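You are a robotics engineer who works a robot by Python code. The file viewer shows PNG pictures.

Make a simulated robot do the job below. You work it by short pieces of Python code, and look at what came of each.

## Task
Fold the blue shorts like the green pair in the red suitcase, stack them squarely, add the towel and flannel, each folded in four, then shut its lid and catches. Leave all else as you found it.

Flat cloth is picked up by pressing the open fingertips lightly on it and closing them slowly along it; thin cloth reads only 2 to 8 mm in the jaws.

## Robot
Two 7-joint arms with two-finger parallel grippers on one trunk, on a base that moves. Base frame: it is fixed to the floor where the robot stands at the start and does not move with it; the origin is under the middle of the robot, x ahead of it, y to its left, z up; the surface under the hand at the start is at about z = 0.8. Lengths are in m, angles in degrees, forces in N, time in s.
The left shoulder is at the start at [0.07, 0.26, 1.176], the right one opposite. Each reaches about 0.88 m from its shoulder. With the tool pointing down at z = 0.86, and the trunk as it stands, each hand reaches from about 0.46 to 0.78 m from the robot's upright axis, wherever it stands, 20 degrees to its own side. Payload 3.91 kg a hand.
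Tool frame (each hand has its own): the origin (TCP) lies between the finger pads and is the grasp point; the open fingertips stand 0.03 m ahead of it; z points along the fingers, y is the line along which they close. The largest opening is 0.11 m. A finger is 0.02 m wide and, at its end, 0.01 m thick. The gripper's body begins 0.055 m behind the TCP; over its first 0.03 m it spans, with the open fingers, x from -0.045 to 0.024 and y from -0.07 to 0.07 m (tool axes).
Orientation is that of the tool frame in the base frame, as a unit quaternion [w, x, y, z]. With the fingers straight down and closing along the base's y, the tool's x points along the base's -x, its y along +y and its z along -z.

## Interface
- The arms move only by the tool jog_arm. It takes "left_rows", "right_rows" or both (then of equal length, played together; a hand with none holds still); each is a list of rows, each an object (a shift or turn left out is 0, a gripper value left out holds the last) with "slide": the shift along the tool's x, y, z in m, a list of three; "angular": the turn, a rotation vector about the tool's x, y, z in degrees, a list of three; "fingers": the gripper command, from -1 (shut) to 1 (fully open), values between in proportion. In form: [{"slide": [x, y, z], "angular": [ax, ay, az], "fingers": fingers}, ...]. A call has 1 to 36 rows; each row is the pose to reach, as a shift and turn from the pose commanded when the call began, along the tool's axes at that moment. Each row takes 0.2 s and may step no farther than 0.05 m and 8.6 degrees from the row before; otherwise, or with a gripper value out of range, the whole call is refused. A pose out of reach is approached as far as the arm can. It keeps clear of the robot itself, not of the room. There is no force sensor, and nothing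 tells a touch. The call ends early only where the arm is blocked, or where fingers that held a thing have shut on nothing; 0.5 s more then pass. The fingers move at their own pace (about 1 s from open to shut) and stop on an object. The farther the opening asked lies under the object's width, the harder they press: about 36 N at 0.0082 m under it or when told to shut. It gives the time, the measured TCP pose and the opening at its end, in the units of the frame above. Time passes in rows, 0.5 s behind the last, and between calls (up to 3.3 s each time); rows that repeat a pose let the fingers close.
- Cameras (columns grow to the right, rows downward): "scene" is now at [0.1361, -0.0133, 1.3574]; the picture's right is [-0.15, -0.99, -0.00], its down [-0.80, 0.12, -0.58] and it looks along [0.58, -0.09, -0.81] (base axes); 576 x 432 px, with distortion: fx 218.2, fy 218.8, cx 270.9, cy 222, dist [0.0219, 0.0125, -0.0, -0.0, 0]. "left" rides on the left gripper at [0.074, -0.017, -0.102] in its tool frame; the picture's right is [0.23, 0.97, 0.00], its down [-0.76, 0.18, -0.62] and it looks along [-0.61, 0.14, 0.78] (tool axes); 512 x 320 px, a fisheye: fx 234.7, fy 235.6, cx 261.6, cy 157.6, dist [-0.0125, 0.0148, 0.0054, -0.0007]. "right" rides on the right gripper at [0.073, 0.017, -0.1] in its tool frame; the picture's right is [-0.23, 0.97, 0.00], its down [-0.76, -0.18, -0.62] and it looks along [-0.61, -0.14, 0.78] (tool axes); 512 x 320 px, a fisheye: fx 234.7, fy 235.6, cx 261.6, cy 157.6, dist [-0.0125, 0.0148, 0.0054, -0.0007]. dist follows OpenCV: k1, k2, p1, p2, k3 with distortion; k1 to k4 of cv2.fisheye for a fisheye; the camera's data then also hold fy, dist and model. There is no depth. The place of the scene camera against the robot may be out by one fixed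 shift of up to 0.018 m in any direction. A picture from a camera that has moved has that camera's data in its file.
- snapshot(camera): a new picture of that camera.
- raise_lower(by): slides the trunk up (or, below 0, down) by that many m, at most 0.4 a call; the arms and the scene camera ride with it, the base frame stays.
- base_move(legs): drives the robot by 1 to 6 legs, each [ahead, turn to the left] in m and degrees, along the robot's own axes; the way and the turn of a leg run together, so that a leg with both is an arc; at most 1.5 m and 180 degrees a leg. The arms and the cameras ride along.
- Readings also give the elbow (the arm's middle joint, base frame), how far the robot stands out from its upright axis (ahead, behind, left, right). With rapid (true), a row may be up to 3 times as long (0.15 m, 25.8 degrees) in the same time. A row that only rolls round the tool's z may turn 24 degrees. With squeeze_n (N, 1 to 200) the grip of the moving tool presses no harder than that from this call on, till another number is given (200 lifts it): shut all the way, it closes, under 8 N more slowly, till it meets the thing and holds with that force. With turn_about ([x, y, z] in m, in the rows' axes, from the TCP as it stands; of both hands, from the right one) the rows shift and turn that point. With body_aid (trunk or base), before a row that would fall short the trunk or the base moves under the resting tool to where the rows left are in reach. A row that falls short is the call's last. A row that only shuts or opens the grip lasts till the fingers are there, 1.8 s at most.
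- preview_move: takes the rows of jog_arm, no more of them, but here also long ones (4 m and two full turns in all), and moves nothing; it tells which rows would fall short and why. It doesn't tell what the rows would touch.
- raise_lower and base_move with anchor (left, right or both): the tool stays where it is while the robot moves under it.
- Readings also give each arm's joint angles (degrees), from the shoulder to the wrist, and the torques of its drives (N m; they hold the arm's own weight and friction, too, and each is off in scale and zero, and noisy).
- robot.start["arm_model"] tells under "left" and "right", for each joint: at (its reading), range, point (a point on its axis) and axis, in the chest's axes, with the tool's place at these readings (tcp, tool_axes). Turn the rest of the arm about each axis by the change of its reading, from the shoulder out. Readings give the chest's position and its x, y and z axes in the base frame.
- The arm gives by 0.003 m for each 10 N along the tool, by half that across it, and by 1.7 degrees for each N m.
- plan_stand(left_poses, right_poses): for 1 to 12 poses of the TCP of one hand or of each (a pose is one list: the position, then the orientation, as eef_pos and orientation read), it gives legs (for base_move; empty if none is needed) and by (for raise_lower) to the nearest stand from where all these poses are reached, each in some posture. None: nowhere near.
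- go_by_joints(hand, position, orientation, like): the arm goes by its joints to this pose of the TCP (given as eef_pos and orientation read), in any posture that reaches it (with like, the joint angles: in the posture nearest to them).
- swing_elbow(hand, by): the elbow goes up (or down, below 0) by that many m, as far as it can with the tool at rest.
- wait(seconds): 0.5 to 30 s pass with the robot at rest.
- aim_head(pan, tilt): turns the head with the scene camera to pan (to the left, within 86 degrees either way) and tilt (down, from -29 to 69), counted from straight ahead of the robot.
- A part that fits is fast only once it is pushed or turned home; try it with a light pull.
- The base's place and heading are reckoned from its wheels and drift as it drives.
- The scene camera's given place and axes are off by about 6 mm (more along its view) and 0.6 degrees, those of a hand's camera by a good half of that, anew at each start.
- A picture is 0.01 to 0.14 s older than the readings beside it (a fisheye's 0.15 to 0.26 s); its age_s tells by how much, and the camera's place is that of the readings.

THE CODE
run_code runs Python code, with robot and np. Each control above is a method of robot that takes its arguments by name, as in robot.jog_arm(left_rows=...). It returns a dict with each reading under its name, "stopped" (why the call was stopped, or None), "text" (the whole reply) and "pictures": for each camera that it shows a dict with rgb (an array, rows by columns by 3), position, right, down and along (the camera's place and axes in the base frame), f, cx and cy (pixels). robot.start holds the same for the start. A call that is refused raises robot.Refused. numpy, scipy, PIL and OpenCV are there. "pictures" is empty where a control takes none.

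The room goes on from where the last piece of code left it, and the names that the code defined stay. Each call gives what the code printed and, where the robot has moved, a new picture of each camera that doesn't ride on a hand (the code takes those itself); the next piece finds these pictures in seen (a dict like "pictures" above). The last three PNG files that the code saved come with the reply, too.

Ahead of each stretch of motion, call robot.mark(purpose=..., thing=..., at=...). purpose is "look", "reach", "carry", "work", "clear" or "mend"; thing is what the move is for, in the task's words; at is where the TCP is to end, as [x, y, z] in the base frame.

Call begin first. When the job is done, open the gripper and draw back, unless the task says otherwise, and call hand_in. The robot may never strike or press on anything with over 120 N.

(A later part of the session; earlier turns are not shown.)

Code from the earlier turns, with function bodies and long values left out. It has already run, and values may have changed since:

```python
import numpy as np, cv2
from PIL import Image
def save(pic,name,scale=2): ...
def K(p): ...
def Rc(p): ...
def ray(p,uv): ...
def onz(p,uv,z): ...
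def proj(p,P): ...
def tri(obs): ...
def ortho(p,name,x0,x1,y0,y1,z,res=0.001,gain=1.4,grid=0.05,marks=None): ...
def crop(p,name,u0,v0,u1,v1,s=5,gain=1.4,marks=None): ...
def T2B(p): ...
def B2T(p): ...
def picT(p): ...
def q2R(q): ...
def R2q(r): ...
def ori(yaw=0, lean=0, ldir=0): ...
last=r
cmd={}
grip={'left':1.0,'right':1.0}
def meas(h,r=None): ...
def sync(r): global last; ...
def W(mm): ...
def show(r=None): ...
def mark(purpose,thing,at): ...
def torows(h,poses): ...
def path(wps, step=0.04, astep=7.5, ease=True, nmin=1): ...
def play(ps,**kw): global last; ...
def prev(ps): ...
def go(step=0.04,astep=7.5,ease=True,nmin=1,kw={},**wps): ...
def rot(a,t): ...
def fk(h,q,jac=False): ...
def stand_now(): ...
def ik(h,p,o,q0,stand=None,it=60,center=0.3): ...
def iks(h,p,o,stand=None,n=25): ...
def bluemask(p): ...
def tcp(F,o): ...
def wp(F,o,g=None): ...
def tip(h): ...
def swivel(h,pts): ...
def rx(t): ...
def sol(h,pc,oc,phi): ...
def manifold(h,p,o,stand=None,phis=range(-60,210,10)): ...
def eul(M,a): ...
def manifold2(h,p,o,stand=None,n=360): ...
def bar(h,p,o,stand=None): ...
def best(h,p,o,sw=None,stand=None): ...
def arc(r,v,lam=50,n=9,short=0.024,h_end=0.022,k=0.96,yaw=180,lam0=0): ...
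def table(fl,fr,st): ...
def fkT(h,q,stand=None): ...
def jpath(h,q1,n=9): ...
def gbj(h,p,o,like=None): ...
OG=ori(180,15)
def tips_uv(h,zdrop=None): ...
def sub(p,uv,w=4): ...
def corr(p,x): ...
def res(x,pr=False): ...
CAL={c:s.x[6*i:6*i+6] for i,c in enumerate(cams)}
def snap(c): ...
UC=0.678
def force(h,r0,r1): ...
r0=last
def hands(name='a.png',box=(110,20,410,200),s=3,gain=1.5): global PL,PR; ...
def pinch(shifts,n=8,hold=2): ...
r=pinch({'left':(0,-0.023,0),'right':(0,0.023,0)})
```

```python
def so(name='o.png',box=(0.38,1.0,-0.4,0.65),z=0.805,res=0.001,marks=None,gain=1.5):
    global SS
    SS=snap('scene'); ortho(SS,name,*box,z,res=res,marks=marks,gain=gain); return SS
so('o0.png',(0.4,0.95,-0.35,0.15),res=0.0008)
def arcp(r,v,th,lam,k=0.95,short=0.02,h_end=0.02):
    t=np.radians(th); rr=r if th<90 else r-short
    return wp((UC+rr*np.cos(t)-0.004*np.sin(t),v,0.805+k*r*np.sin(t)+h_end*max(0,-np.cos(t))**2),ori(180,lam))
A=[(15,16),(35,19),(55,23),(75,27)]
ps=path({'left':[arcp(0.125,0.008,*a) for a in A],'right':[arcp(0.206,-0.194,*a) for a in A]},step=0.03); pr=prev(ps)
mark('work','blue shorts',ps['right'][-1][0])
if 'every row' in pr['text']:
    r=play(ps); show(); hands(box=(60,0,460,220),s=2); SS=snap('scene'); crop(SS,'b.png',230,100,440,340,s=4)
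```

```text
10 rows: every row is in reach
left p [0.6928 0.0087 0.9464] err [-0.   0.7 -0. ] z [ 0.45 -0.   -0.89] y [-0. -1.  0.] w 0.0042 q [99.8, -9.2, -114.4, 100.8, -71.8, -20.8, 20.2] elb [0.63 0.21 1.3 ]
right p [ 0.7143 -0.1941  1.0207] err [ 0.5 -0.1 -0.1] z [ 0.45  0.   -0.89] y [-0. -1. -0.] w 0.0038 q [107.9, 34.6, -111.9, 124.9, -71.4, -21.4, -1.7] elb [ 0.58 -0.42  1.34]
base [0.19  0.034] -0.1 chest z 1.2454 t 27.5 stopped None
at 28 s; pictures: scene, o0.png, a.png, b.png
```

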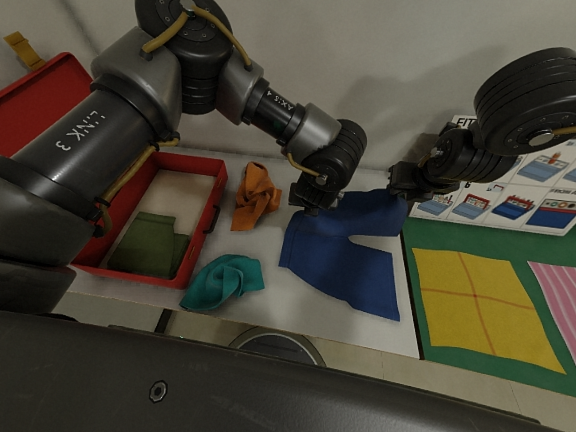

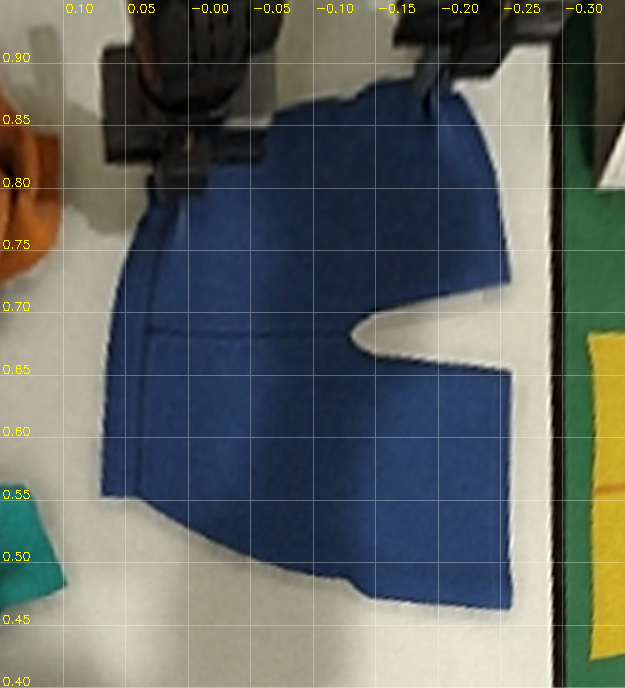

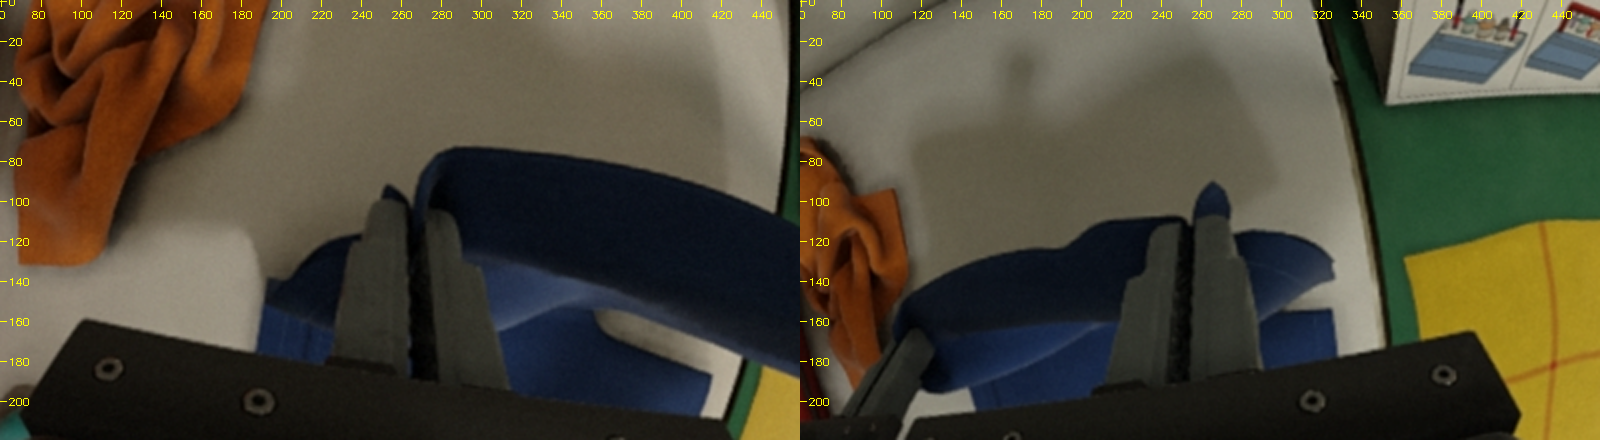

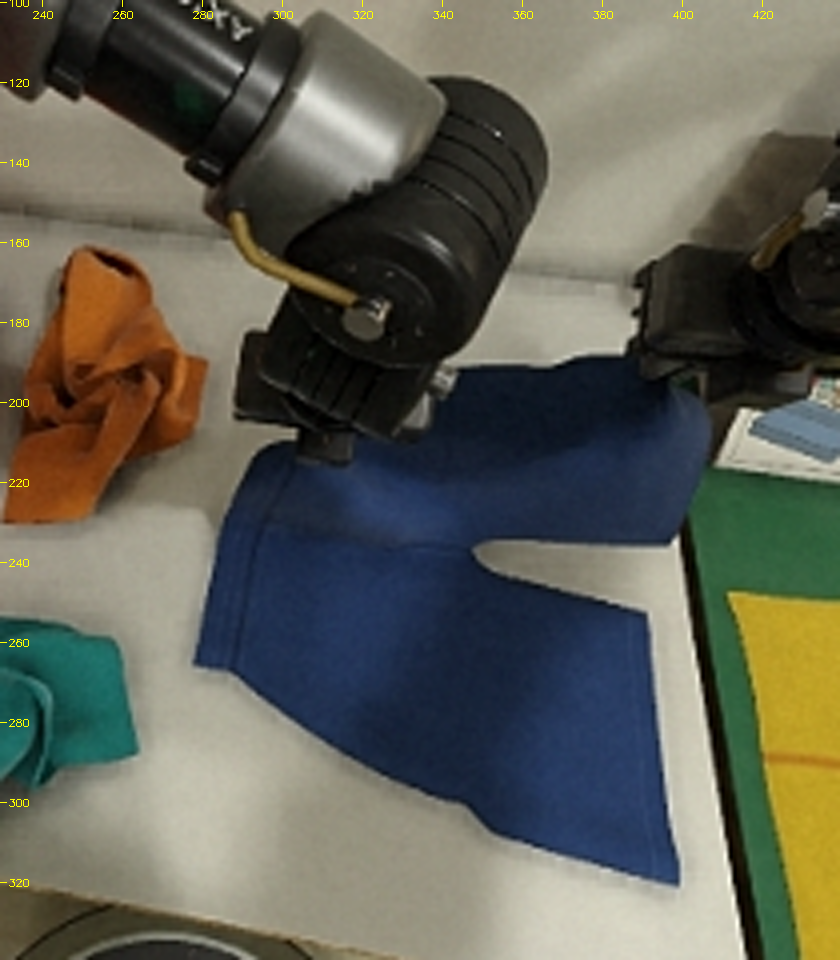

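```python
UC=0.685
B=[(75,27),(95,29),(115,31),(135,34),(155,38),(170,43),(180,46)]
for st in [(0.0,0.034,1.246,0),(0.0,0.034,1.30,0),(-0.03,0.034,1.28,0)]:
    table([arcp(0.120,0.008,*a) for a in B],[arcp(0.203,-0.194,*a) for a in B],st)
```

```text
(0.0, 0.034, 1.246, 0)
                 -60   0        90       180
0.70 0.01 0.94   .........34444444333221.... |  0.72 -0.19 1.02 ....342243..0124689630.....
0.66 0.01 0.94   ........3321112245544320... |  0.65 -0.19 1.02 ...0010.000...0358862......
0.62 0.01 0.94   ........3442..0124554321... |  0.59 -0.19 1.01 .....0.........045851......
0.59 0.01 0.92   ........45660..023554320... |  0.54 -0.19 0.98 ....10..........23.5.......
0.57 0.01 0.89   ..........777..013453210... |  0.50 -0.19 0.93 ....2.1..0.......24.1......
0.57 0.01 0.87   ........121199222344320.... |  0.48 -0.19 0.88 .....55555530...14530......
0.56 0.01 0.85   .......0121.39864554310.... |  0.48 -0.19 0.85 ....14541..3666666641......
(0.0, 0.034, 1.3, 0)
                 -60   0        90       180
0.70 0.01 0.94   ........134444433322210.... |  0.72 -0.19 1.02 ...0.766..01234689962......
0.66 0.01 0.94   ........045555555554322.... |  0.65 -0.19 1.02 ..02331.3320.02479863......
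0.62 0.01 0.94   ........055433345555431.... |  0.59 -0.19 1.01 ..01220..111..0358852......
0.59 0.01 0.92   ........026632334555421.... |  0.54 -0.19 0.98 ...1321....011.0468.2......
0.57 0.01 0.89   .......0121887555654321.... |  0.50 -0.19 0.93 ...246652..11.1257731......
0.57 0.01 0.87   .......020.389987654320.... |  0.48 -0.19 0.88 ....2453.157777888741......
0.56 0.01 0.85   .......11.0479998654210.... |  0.48 -0.19 0.85 ...0230..036899999840......
(-0.03, 0.034, 1.28, 0)
                 -60   0        90       180
0.70 0.01 0.94   ........1333321.....000.... |  0.72 -0.19 1.02 ..01238622223456799730.....
0.66 0.01 0.94   ........044455554443321.... |  0.65 -0.19 1.02 ...23420332..02569952......
0.62 0.01 0.94   ........055544455554432.... |  0.59 -0.19 1.01 ..11220.0211..1368852......
0.59 0.01 0.92   ........0166434456554320... |  0.54 -0.19 0.98 ..02331...122..258852......
0.57 0.01 0.89   ........12.777556655421.... |  0.50 -0.19 0.93 ...24652..230.1468632......
0.57 0.01 0.87   .......0110789887654320.... |  0.48 -0.19 0.88 ....14650888888888831......
0.56 0.01 0.85   .......01.1689987754310.... |  0.48 -0.19 0.85 ...0331.0269999999741......
at 28 s; pictures: none, as the robot has not moved
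```

```python
mark('work','blue shorts',arcp(0.203,-0.194,180,46)[0])
r=robot.base_move(legs=[[-0.19,0]],anchor='both'); sync(r); show()
r=robot.raise_lower(by=0.055,anchor='both'); sync(r); show()
so('o0.png',(0.4,0.95,-0.35,0.15),res=0.0008); hands(box=(60,0,460,220),s=2)
```

```text
left p [0.6951 0.0056 0.9463] err [0. 0. 0.] z [ 0.45 -0.   -0.89] y [-0. -1.  0.] w 0.0042 q [94.5, -13.3, -120.7, 50.8, -56.9, -2.1, -20.8] elb [0.44 0.18 1.26]
right p [ 0.7166 -0.1967  1.0205] err [0. 0. 0.] z [ 0.45  0.   -0.89] y [-0. -1. -0.] w 0.0038 q [101.9, 23.4, -111.9, 75.1, -59.7, -6.4, -37.3] elb [ 0.43 -0.35  1.31]
base [0.004 0.029] -0.1 chest z 1.2444 t 32.6 stopped None
left p [0.6954 0.0059 0.9464] err [0. 0. 0.] z [ 0.45 -0.   -0.89] y [-0. -1.  0.] w 0.0042 q [88.6, -14.9, -123.9, 45.6, -52.9, -3.1, -22.4] elb [0.43 0.17 1.27]
right p [ 0.7165 -0.1961  1.0198] err [0. 0. 0.] z [ 0.45  0.   -0.89] y [-0. -1. -0.] w 0.0038 q [96.9, 22.9, -113.6, 73.7, -54.9, -9.3, -38.1] elb [ 0.43 -0.35  1.33]
base [0.004 0.029] -0.1 chest z 1.2966 t 34.0 stopped None
at 34 s; pictures: scene, o0.png, a.png
```

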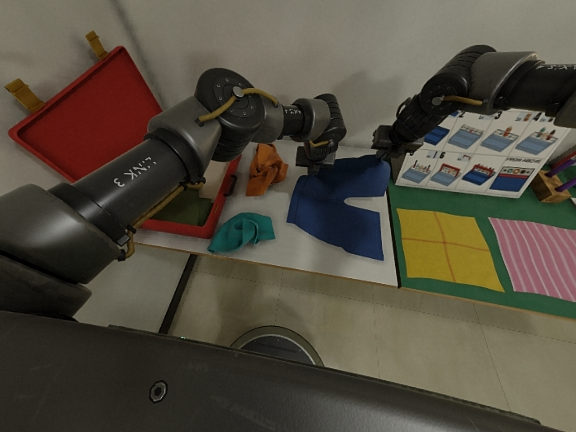

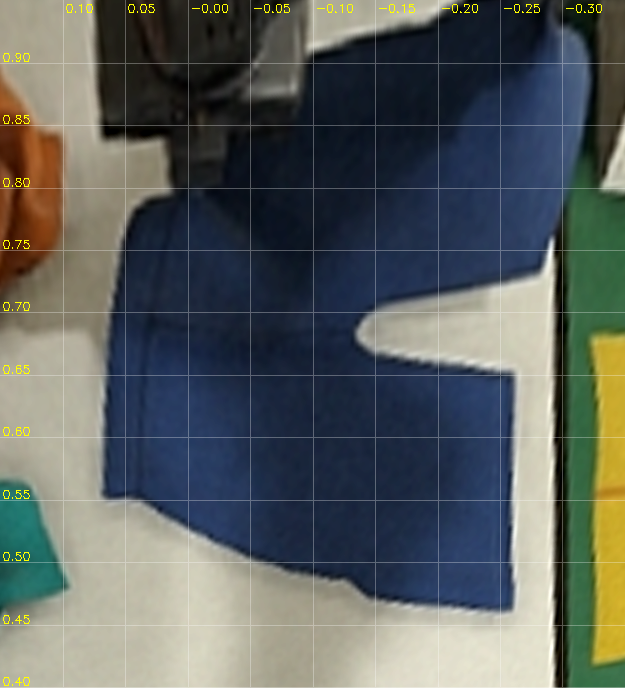

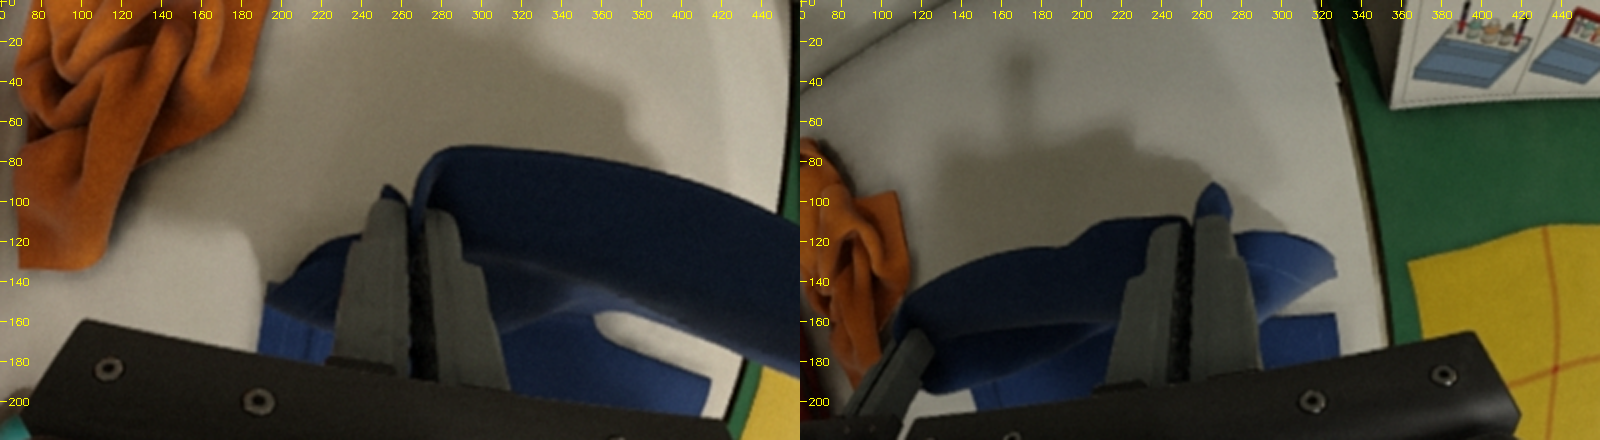

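```python
def lay(lams):
    L=[(0.675,0.925),(0.64,0.918),(0.61,0.895),(0.592,0.865)]
    Rr=[(0.665,1.0),(0.595,0.98),(0.54,0.935),(0.508,0.875)]
    return {'left':[wp((u,0.006,z),ori(180,l)) for (u,z),l in zip(L,lams)],'right':[wp((u,-0.196,z),ori(180,l)) for (u,z),l in zip(Rr,lams)]}
for lams,le in [((32,38,45,55),70),((30,35,42,52),62),((29,32,36,45),55)]:
    w=lay(lams); w['left'].append(wp((0.583,0.006,0.835),ori(180,le))); w['right'].append(wp((0.496,-0.196,0.835),ori(180,le)))
    print(lams,le); pr=prev(path(w,step=0.03))
```

```text
(32, 38, 45, 55) 70
13 rows: right hand would fall short: row 13 (row 13: the arm would meet the robot's body; short by 0.01 m and 3.0 degrees; another posture of the arm reaches the last pose; with body_aid the robot looks for a place from which the rows are in reach)
(30, 35, 42, 52) 62
13 rows: every row is in reach
(29, 32, 36, 45) 55
13 rows: right hand would fall short: row 12 (row 12: joint 3 at its end (1 is at the shoulder); short by 0.022 m and 5.0 degrees; another posture of the arm reaches the last pose; with body_aid the robot looks for a place from which the rows are in reach)
at 34 s; pictures: scene
```

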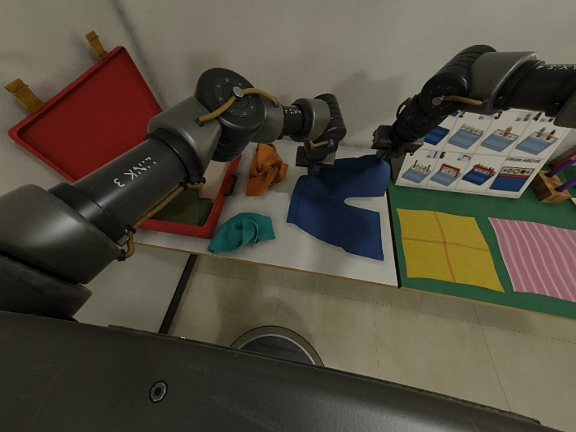

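```python
w=lay((30,35,42,52)); w['left'].append(wp((0.583,0.006,0.835),ori(180,62))); w['right'].append(wp((0.496,-0.196,0.835),ori(180,62)))
r=play(path(w,step=0.03)); show()
so('o0.png',(0.4,0.8,-0.35,0.15),res=0.0007,z=0.81); hands(box=(0,0,512,220),s=2)
ims=[]
for p in (PL,PR):
    ortho(p,'c.png',0.42,0.75,-0.32,0.12,0.81,res=0.0006,gain=1.6); ims.append(np.array(Image.open('c.png')))
Image.fromarray(np.hstack(ims)).save('c.png')
```

```text
left p [0.5553 0.0045 0.8498] err [-1.2 -1.5  0.7] z [ 0.88 -0.   -0.47] y [-0.01 -1.    0.  ] w 0.0042 q [69.0, -11.3, -125.9, 76.8, -56.0, -75.3, 1.1] elb [0.41 0.19 1.15]
right p [ 0.4692 -0.1951  0.8506] err [-0.3  0.9  1.5] z [ 0.88  0.01 -0.47] y [ 0.01 -1.   -0.  ] w 0.0038 q [72.0, 16.9, -141.9, 112.3, -62.8, -98.0, 21.7] elb [ 0.41 -0.32  1.16]
base [0.004 0.029] -0.1 chest z 1.2992 t 37.7 stopped None
at 38 s; pictures: scene, o0.png, c.png
```

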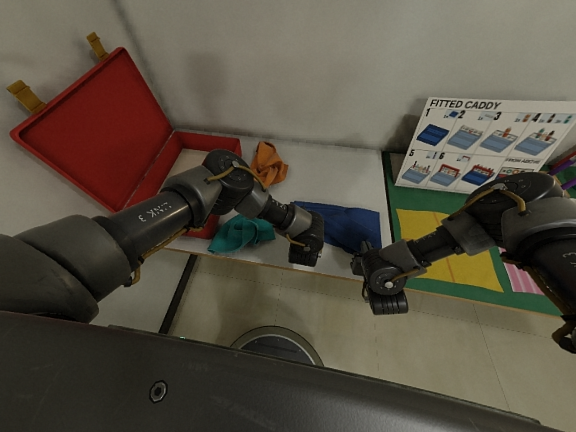

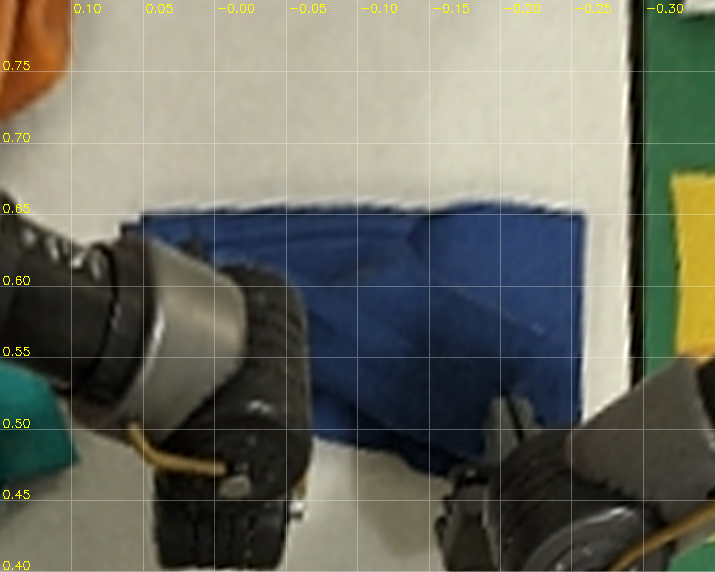

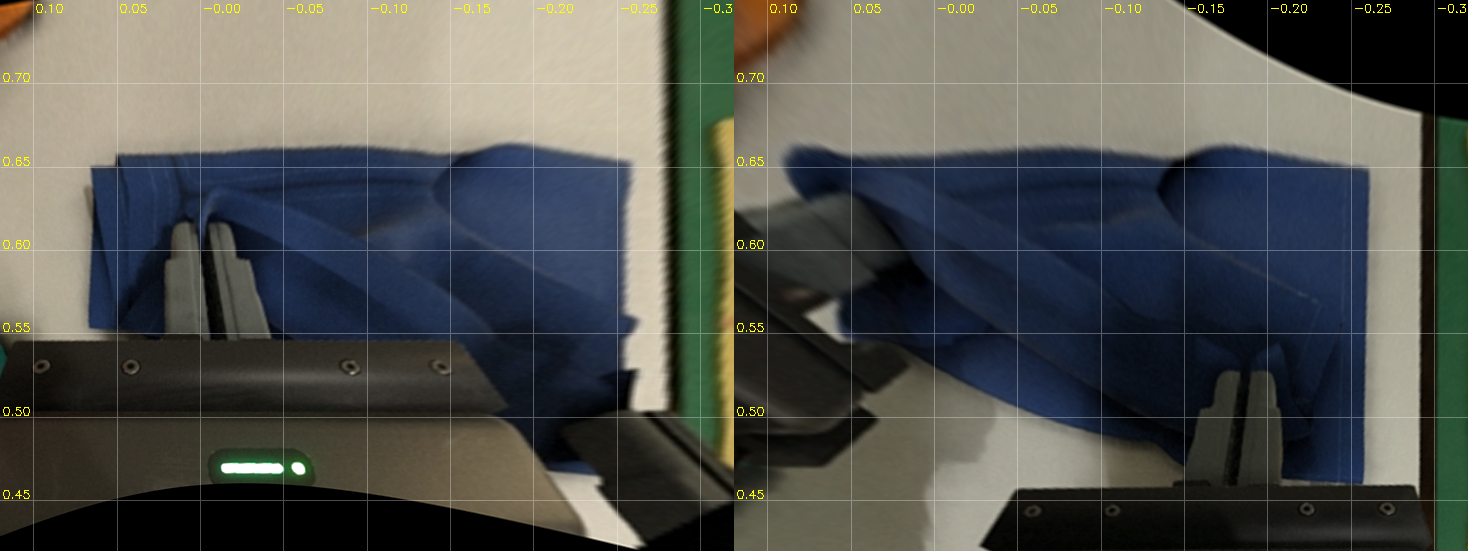

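```python
crop(PL,'a.png',130,0,490,210,s=4,gain=2.0); crop(PR,'b.png',30,0,390,210,s=4,gain=2.3)
```

```text
at 38 s; pictures: a.png, b.png
```

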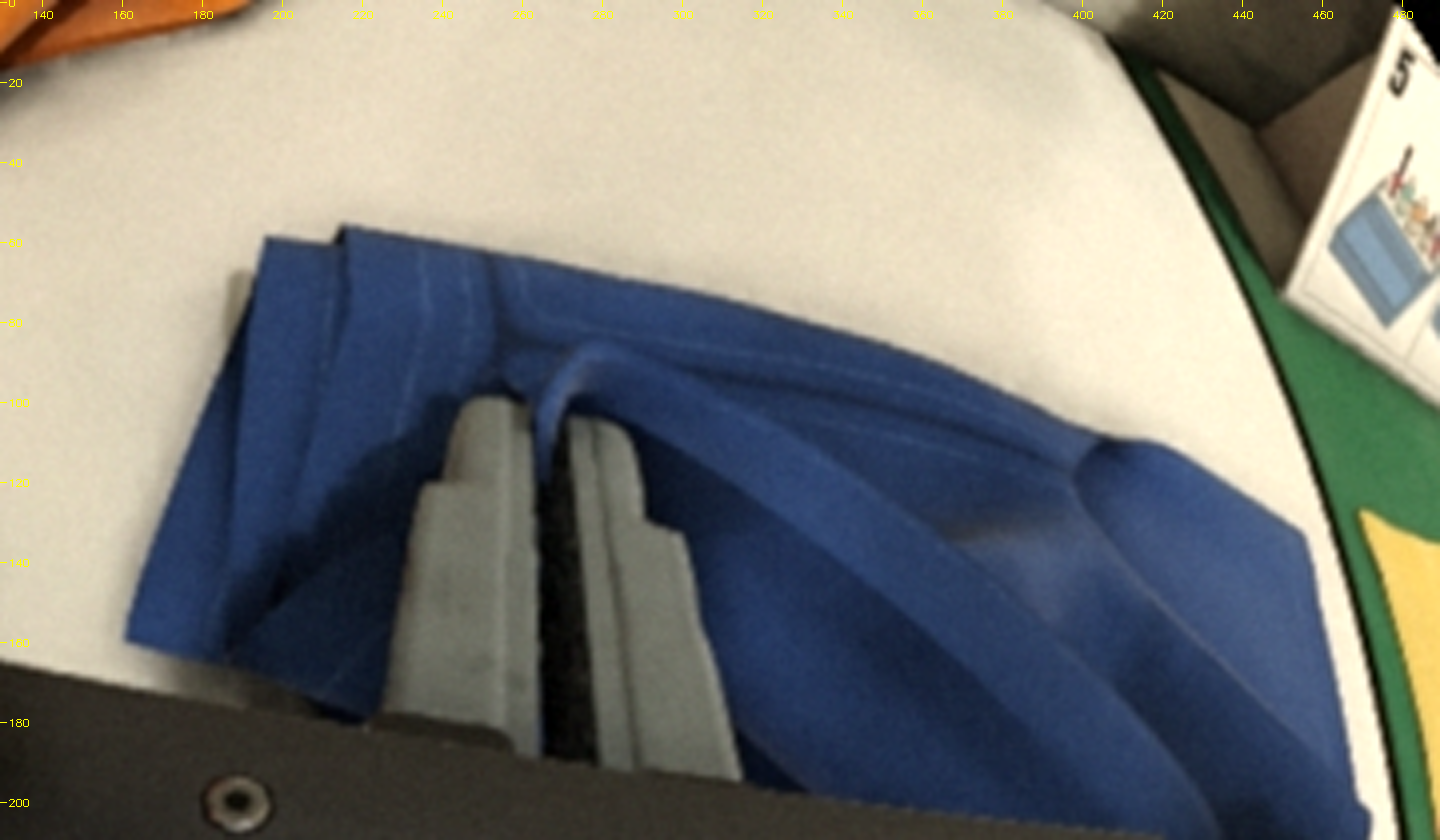

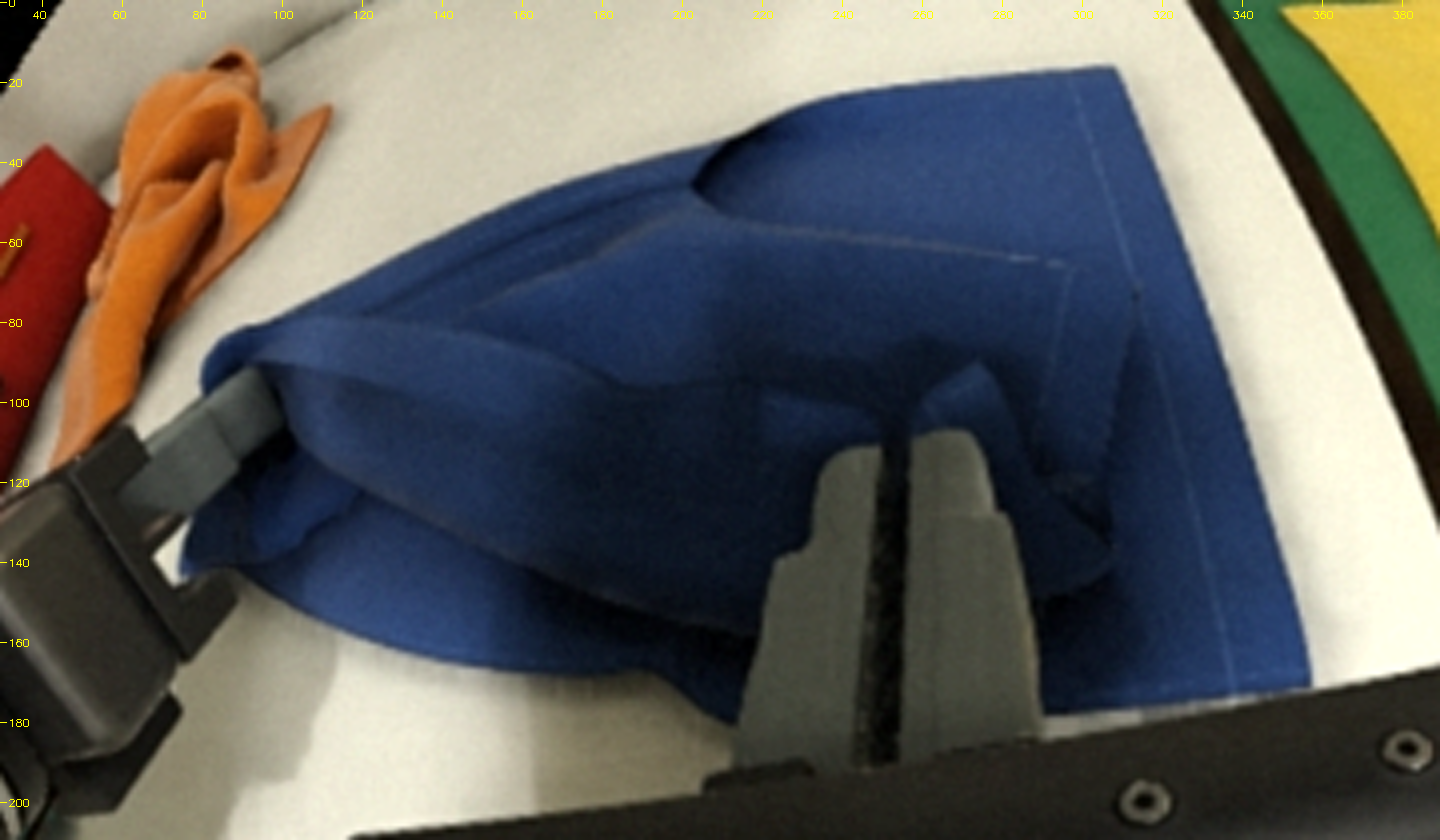

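```python
def both(L,Rr,lams,vl=0.006,vr=-0.196):
    return {'left':[wp((u,vl,z),ori(180,l)) for (u,z),l in zip(L,lams)],'right':[wp((u,vr,z),ori(180,l)) for (u,z),l in zip(Rr,lams)]}
up=both([(0.605,0.865),(0.645,0.895),(0.69,0.915),(0.728,0.918)],[(0.52,0.885),(0.575,0.945),(0.66,0.985),(0.735,0.992)],(54,45,40,38))
dn=both([(0.715,0.915),(0.685,0.888),(0.652,0.862),(0.632,0.85)],[(0.712,0.99),(0.66,0.945),(0.605,0.897),(0.568,0.872)],(42,52,62,68))
pr=prev(path(up,step=0.035))
pr=prev(path({h:up[h]+dn[h] for h in up},step=0.035))
```

```text
11 rows: every row is in reach
17 rows: every row is in reach
at 38 s; pictures: scene
```

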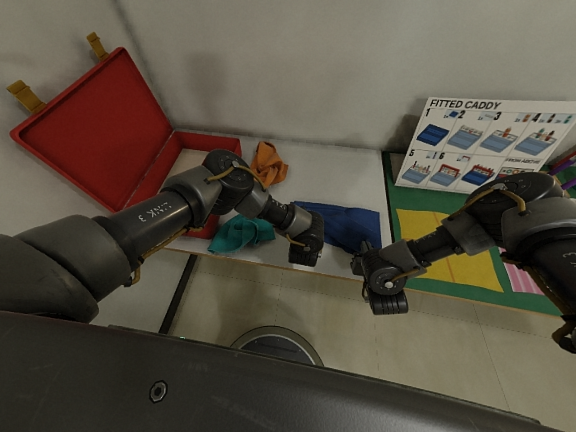

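```python
show()
mark('mend','blue shorts',up['right'][-1][0])
r=play(path(up,step=0.035)); show()
so('o0.png',(0.4,0.85,-0.35,0.15),res=0.0007,z=0.805); hands(box=(0,0,512,220),s=2)
```

```text
left p [0.5553 0.0045 0.8498] err [-1.2 -1.5  0.7] z [ 0.88 -0.   -0.47] y [-0.01 -1.    0.  ] w 0.0042 q [69.0, -11.3, -125.9, 76.8, -56.0, -75.3, 1.1] elb [0.41 0.19 1.15]
right p [ 0.4692 -0.1951  0.8506] err [-0.3  0.9  1.5] z [ 0.88  0.01 -0.47] y [ 0.01 -1.   -0.  ] w 0.0038 q [72.0, 16.9, -141.9, 112.3, -62.8, -98.0, 21.7] elb [ 0.41 -0.32  1.16]
base [0.004 0.029] -0.1 chest z 1.2992 t 37.7 stopped None
left p [0.709  0.0055 0.9415] err [-0.6 -0.5 -0.1] z [ 0.62 -0.   -0.79] y [-0. -1. -0.] w 0.0042 q [82.9, -10.6, -113.0, 49.5, -50.8, -25.4, -29.9] elb [0.43 0.2  1.24]
right p [ 0.7165 -0.1967  1.0164] err [-0.1 -0.7  0.8] z [ 0.62 -0.   -0.79] y [-0. -1.  0.] w 0.0038 q [97.6, 25.7, -119.7, 83.7, -43.9, -22.8, -34.2] elb [ 0.42 -0.37  1.33]
base [0.004 0.029] -0.1 chest z 1.2997 t 41.1 stopped None
at 42 s; pictures: scene, o0.png
```

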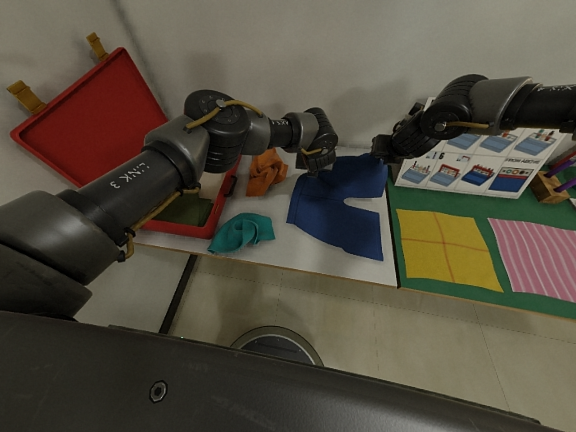

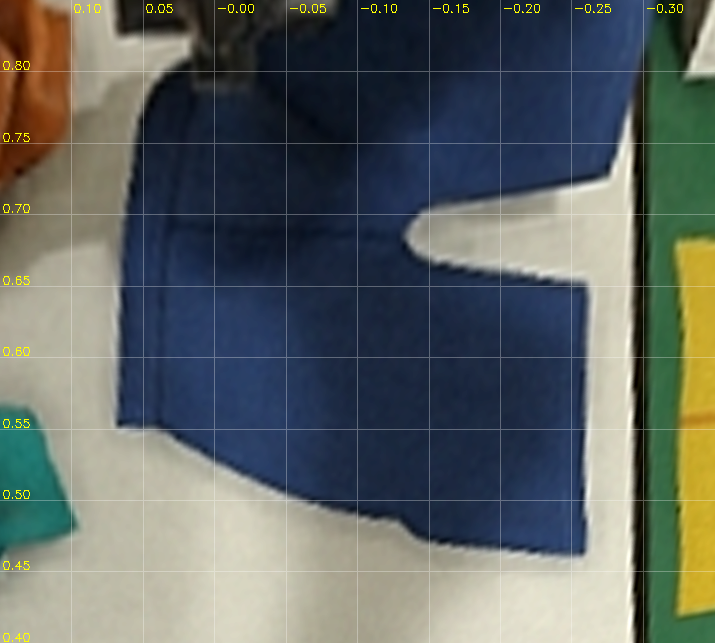

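```python
dn=both([(0.705,0.908),(0.682,0.886),(0.652,0.862)],[(0.70,0.978),(0.66,0.943),(0.607,0.895)],(44,53,64))
mark('work','blue shorts',dn['right'][-1][0])
r=play(path(dn,step=0.025)); show()
def ho(name='c.png',box=(0.42,0.78,-0.32,0.12),z=0.81,res=0.0006,gain=1.8):
    ims=[]
    for p in (PL,PR):
        ortho(p,name,*box,z,res=res,gain=gain); ims.append(np.array(Image.open(name)))
    Image.fromarray(np.hstack(ims)).save(name)
so('o0.png',(0.4,0.85,-0.35,0.15),res=0.0007,z=0.81); hands(box=(30,0,482,210),s=2,gain=2); ho()
```

```text
left p [0.6242 0.0055 0.8751] err [-0.8 -0.5 -0.1] z [ 0.9   0.   -0.44] y [ 0. -1. -0.] w 0.0042 q [73.2, -9.0, -126.4, 71.3, -37.9, -68.8, -17.1] elb [0.42 0.21 1.18]
right p [ 0.5796 -0.1969  0.9085] err [-0.5 -0.9  0.3] z [ 0.9  -0.   -0.44] y [ 0.   -1.    0.01] w 0.0038 q [76.3, 29.4, -146.4, 105.9, 55.6, -70.1, -95.1] elb [ 0.4  -0.4   1.19]
base [0.004 0.029] -0.1 chest z 1.2988 t 44.0 stopped None
at 44 s; pictures: scene, o0.png, a.png, c.png
```

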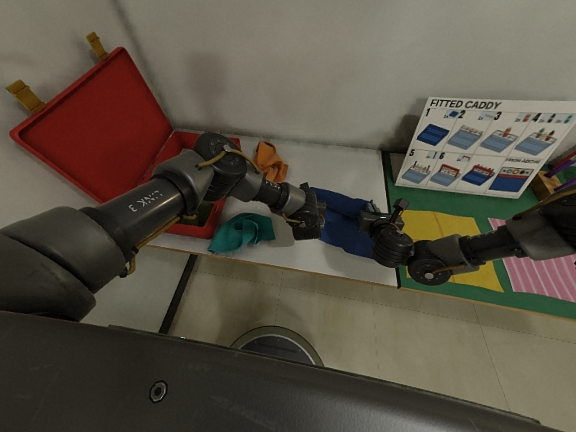

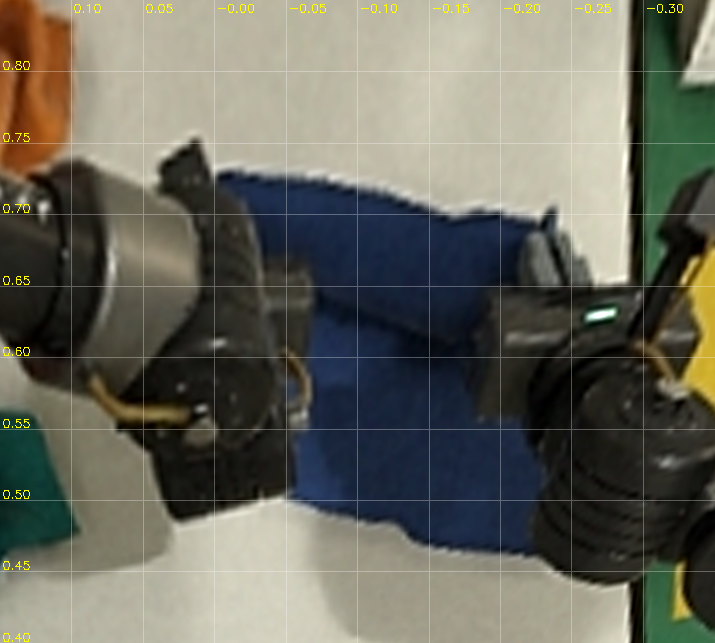

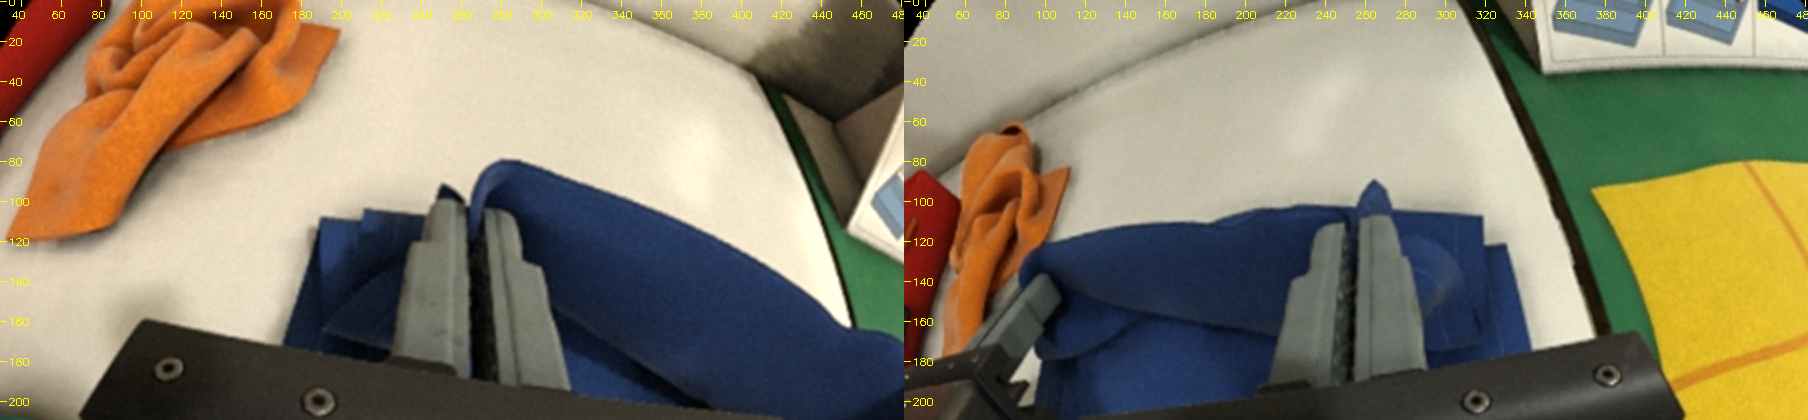

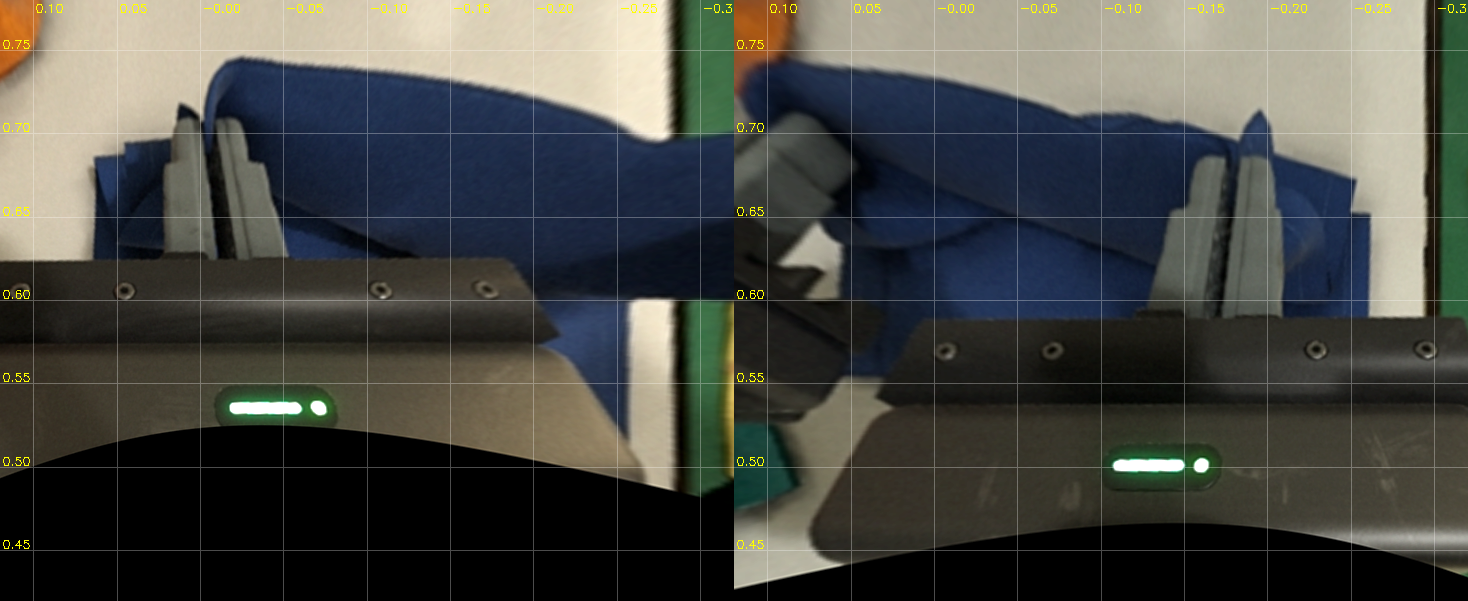

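```python
for h in ('left','right'): print(h,fkT(h,last[h+'_joint angles'])[2][3:6].round(3).tolist())
for la,lb in [(85,85),(80,80),(75,75),(70,70)]:
    w={'left':[wp((0.638,0.008,0.861),ori(180,(64+la)/2)),wp((0.622,0.009,0.858),ori(180,la)),wp((0.57,0.02,0.855),ori(180,la))],
       'right':[wp((0.572,-0.198,0.878),ori(180,(64+lb)/2)),wp((0.54,-0.199,0.86),ori(180,lb)),wp((0.485,-0.21,0.855),ori(180,lb))]}
    print(la,lb); pr=prev(path(w,step=0.025,astep=5))
    print(bar('left',*w['left'][1][:2]),bar('left',*w['left'][2][:2]),bar('right',*w['right'][1][:2]),bar('right',*w['right'][2][:2]))
```

```text
left [[0.422, 0.209, 1.174], [0.459, 0.026, 1.033], [0.453, 0.004, 0.959]]
right [[0.395, -0.398, 1.194], [0.382, -0.27, 0.998], [0.408, -0.197, 0.992]]
85 85
8 rows: every row is in reach
......0.02345543333310..... .....00..013321...232...... ...10....02345520.......... ...00....0123531...........
80 80
7 rows: every row is in reach
......0..0245554344430..... .....01...023210..343...... ..010....01345621..01...... ...0.....0012340...........
75 75
7 rows: every row is in reach
......0..0135655556530..... .....010..012310..553...... ...10.....1234541..21...... ...0......1123420..........
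70 70
7 rows: every row is in reach
......00..135666777620..... .....0110..022210.662...... ...10....002346531.21...... ...0......0013310.011......
at 44 s; pictures: scene
```

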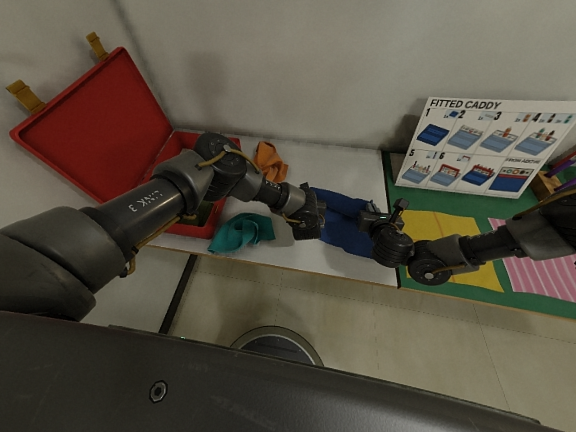

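```python
la=82
w={'left':[wp((0.638,0.008,0.862),ori(180,73)),wp((0.624,0.009,0.861),ori(180,la))],
   'right':[wp((0.572,-0.198,0.878),ori(180,73)),wp((0.543,-0.199,0.862),ori(180,la))]}
mark('work','blue shorts',w['right'][-1][0])
r=play(path(w,step=0.025,astep=5)); show()
hands(box=(30,0,482,210),s=2,gain=2); ho(box=(0.42,0.75,-0.32,0.12))
```

```text
left p [0.5932 0.0076 0.8652] err [-1.1 -1.4  0. ] z [ 0.99 -0.01 -0.14] y [-0.01 -1.   -0.  ] w 0.0042 q [67.8, -14.3, -139.7, 68.3, -30.9, -87.9, -11.6] elb [0.4  0.18 1.14]
right p [ 0.5135 -0.1995  0.8676] err [ 0.2 -0.5  1.4] z [ 0.99  0.   -0.14] y [ 0. -1.  0.] w 0.0038 q [30.5, 33.3, -103.4, 96.0, 83.2, -32.2, -146.9] elb [ 0.24 -0.41  1.01]
base [0.004 0.029] -0.1 chest z 1.2995 t 45.9 stopped None
at 46 s; pictures: scene, a.png, c.png
```

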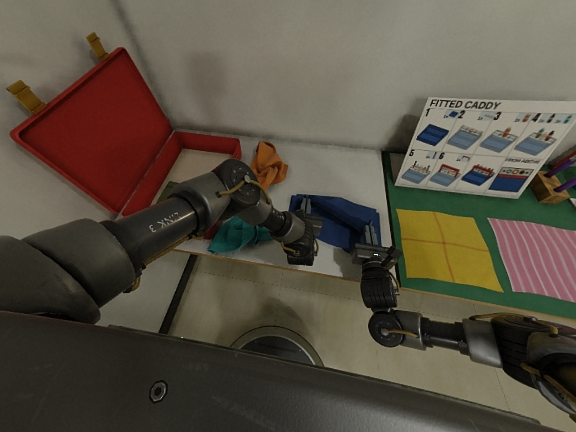

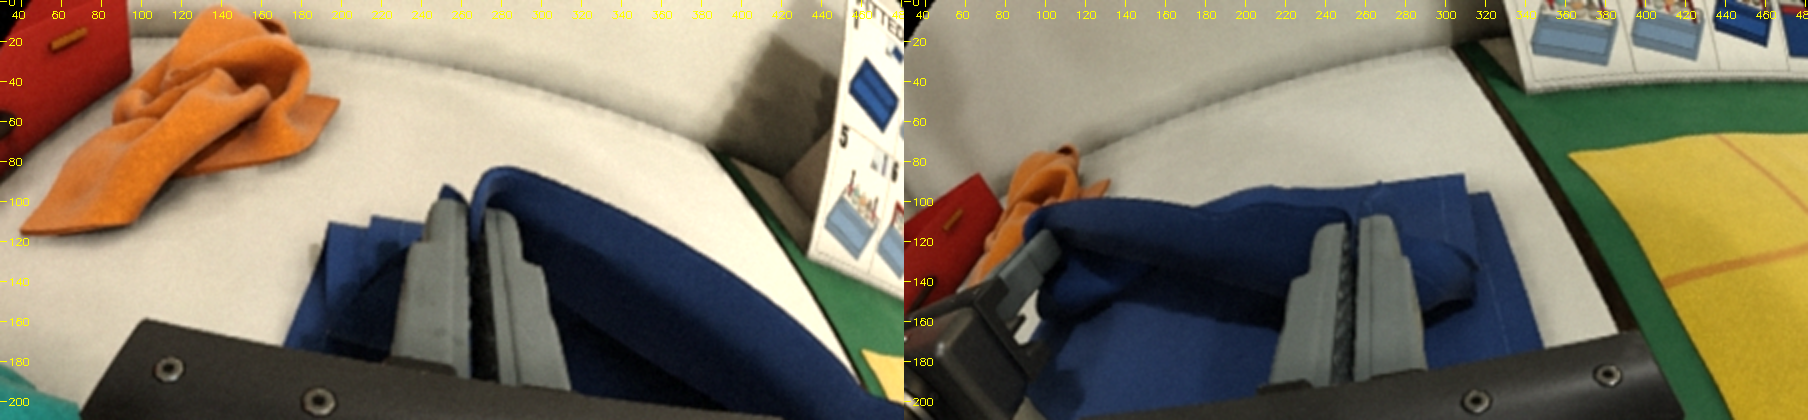

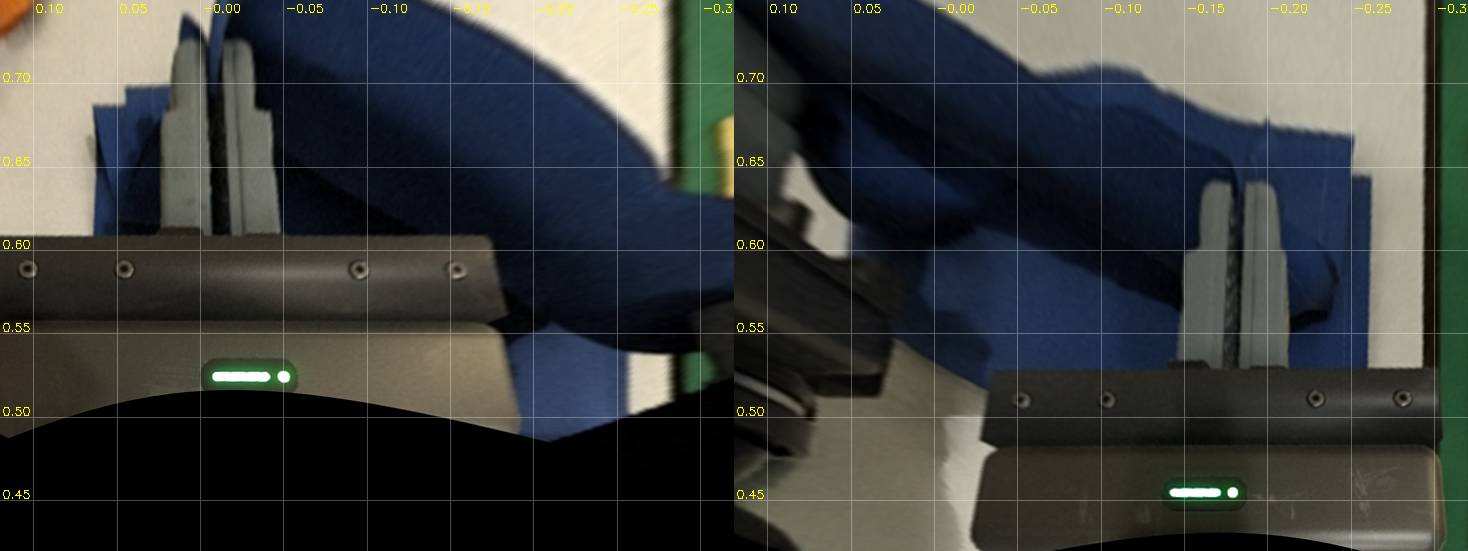

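```python
seq=[(-0.010,0.000,82,-1),(-0.022,-0.003,81,-1),(-0.040,-0.006,79,W(60)),(-0.060,-0.006,76,W(60)),(-0.075,-0.002,73,W(60)),(-0.08,0.004,70,W(60))]
ps={'left':[wp((0.624+d,0.009-0.1*d,0.861+dz),ori(180,l),g) for d,dz,l,g in seq],'right':[wp((0.543+d,-0.199+0.1*d,0.862+dz),ori(180,l),g) for d,dz,l,g in seq]}
pr=prev(ps)
if 'every row' in pr['text']:
    mark('work','blue shorts',ps['right'][-1][0])
    r=play(ps); show(); hands(box=(30,0,482,210),s=2,gain=2); so('o0.png',(0.4,0.8,-0.35,0.15),res=0.0007,z=0.81); ho(box=(0.42,0.75,-0.32,0.12))
```

```text
6 rows: every row is in reach
left p [0.5154 0.0172 0.876 ] err [-0.4  0.2  0.7] z [ 0.94 -0.   -0.34] y [-0. -1.  0.] w 0.0597 q [63.5, -2.7, -119.9, 90.1, -38.5, -97.0, -21.6] elb [0.4  0.25 1.12]
right p [ 0.4347 -0.2073  0.8773] err [-0.1 -0.3  1. ] z [ 0.94  0.   -0.34] y [-0. -1. -0.] w 0.06 q [13.5, 38.6, -85.9, 117.3, 78.7, -34.7, -166.0] elb [ 0.15 -0.44  0.99]
base [0.004 0.029] -0.1 chest z 1.2998 t 47.6 stopped None
at 48 s; pictures: scene, a.png, o0.png, c.png
```

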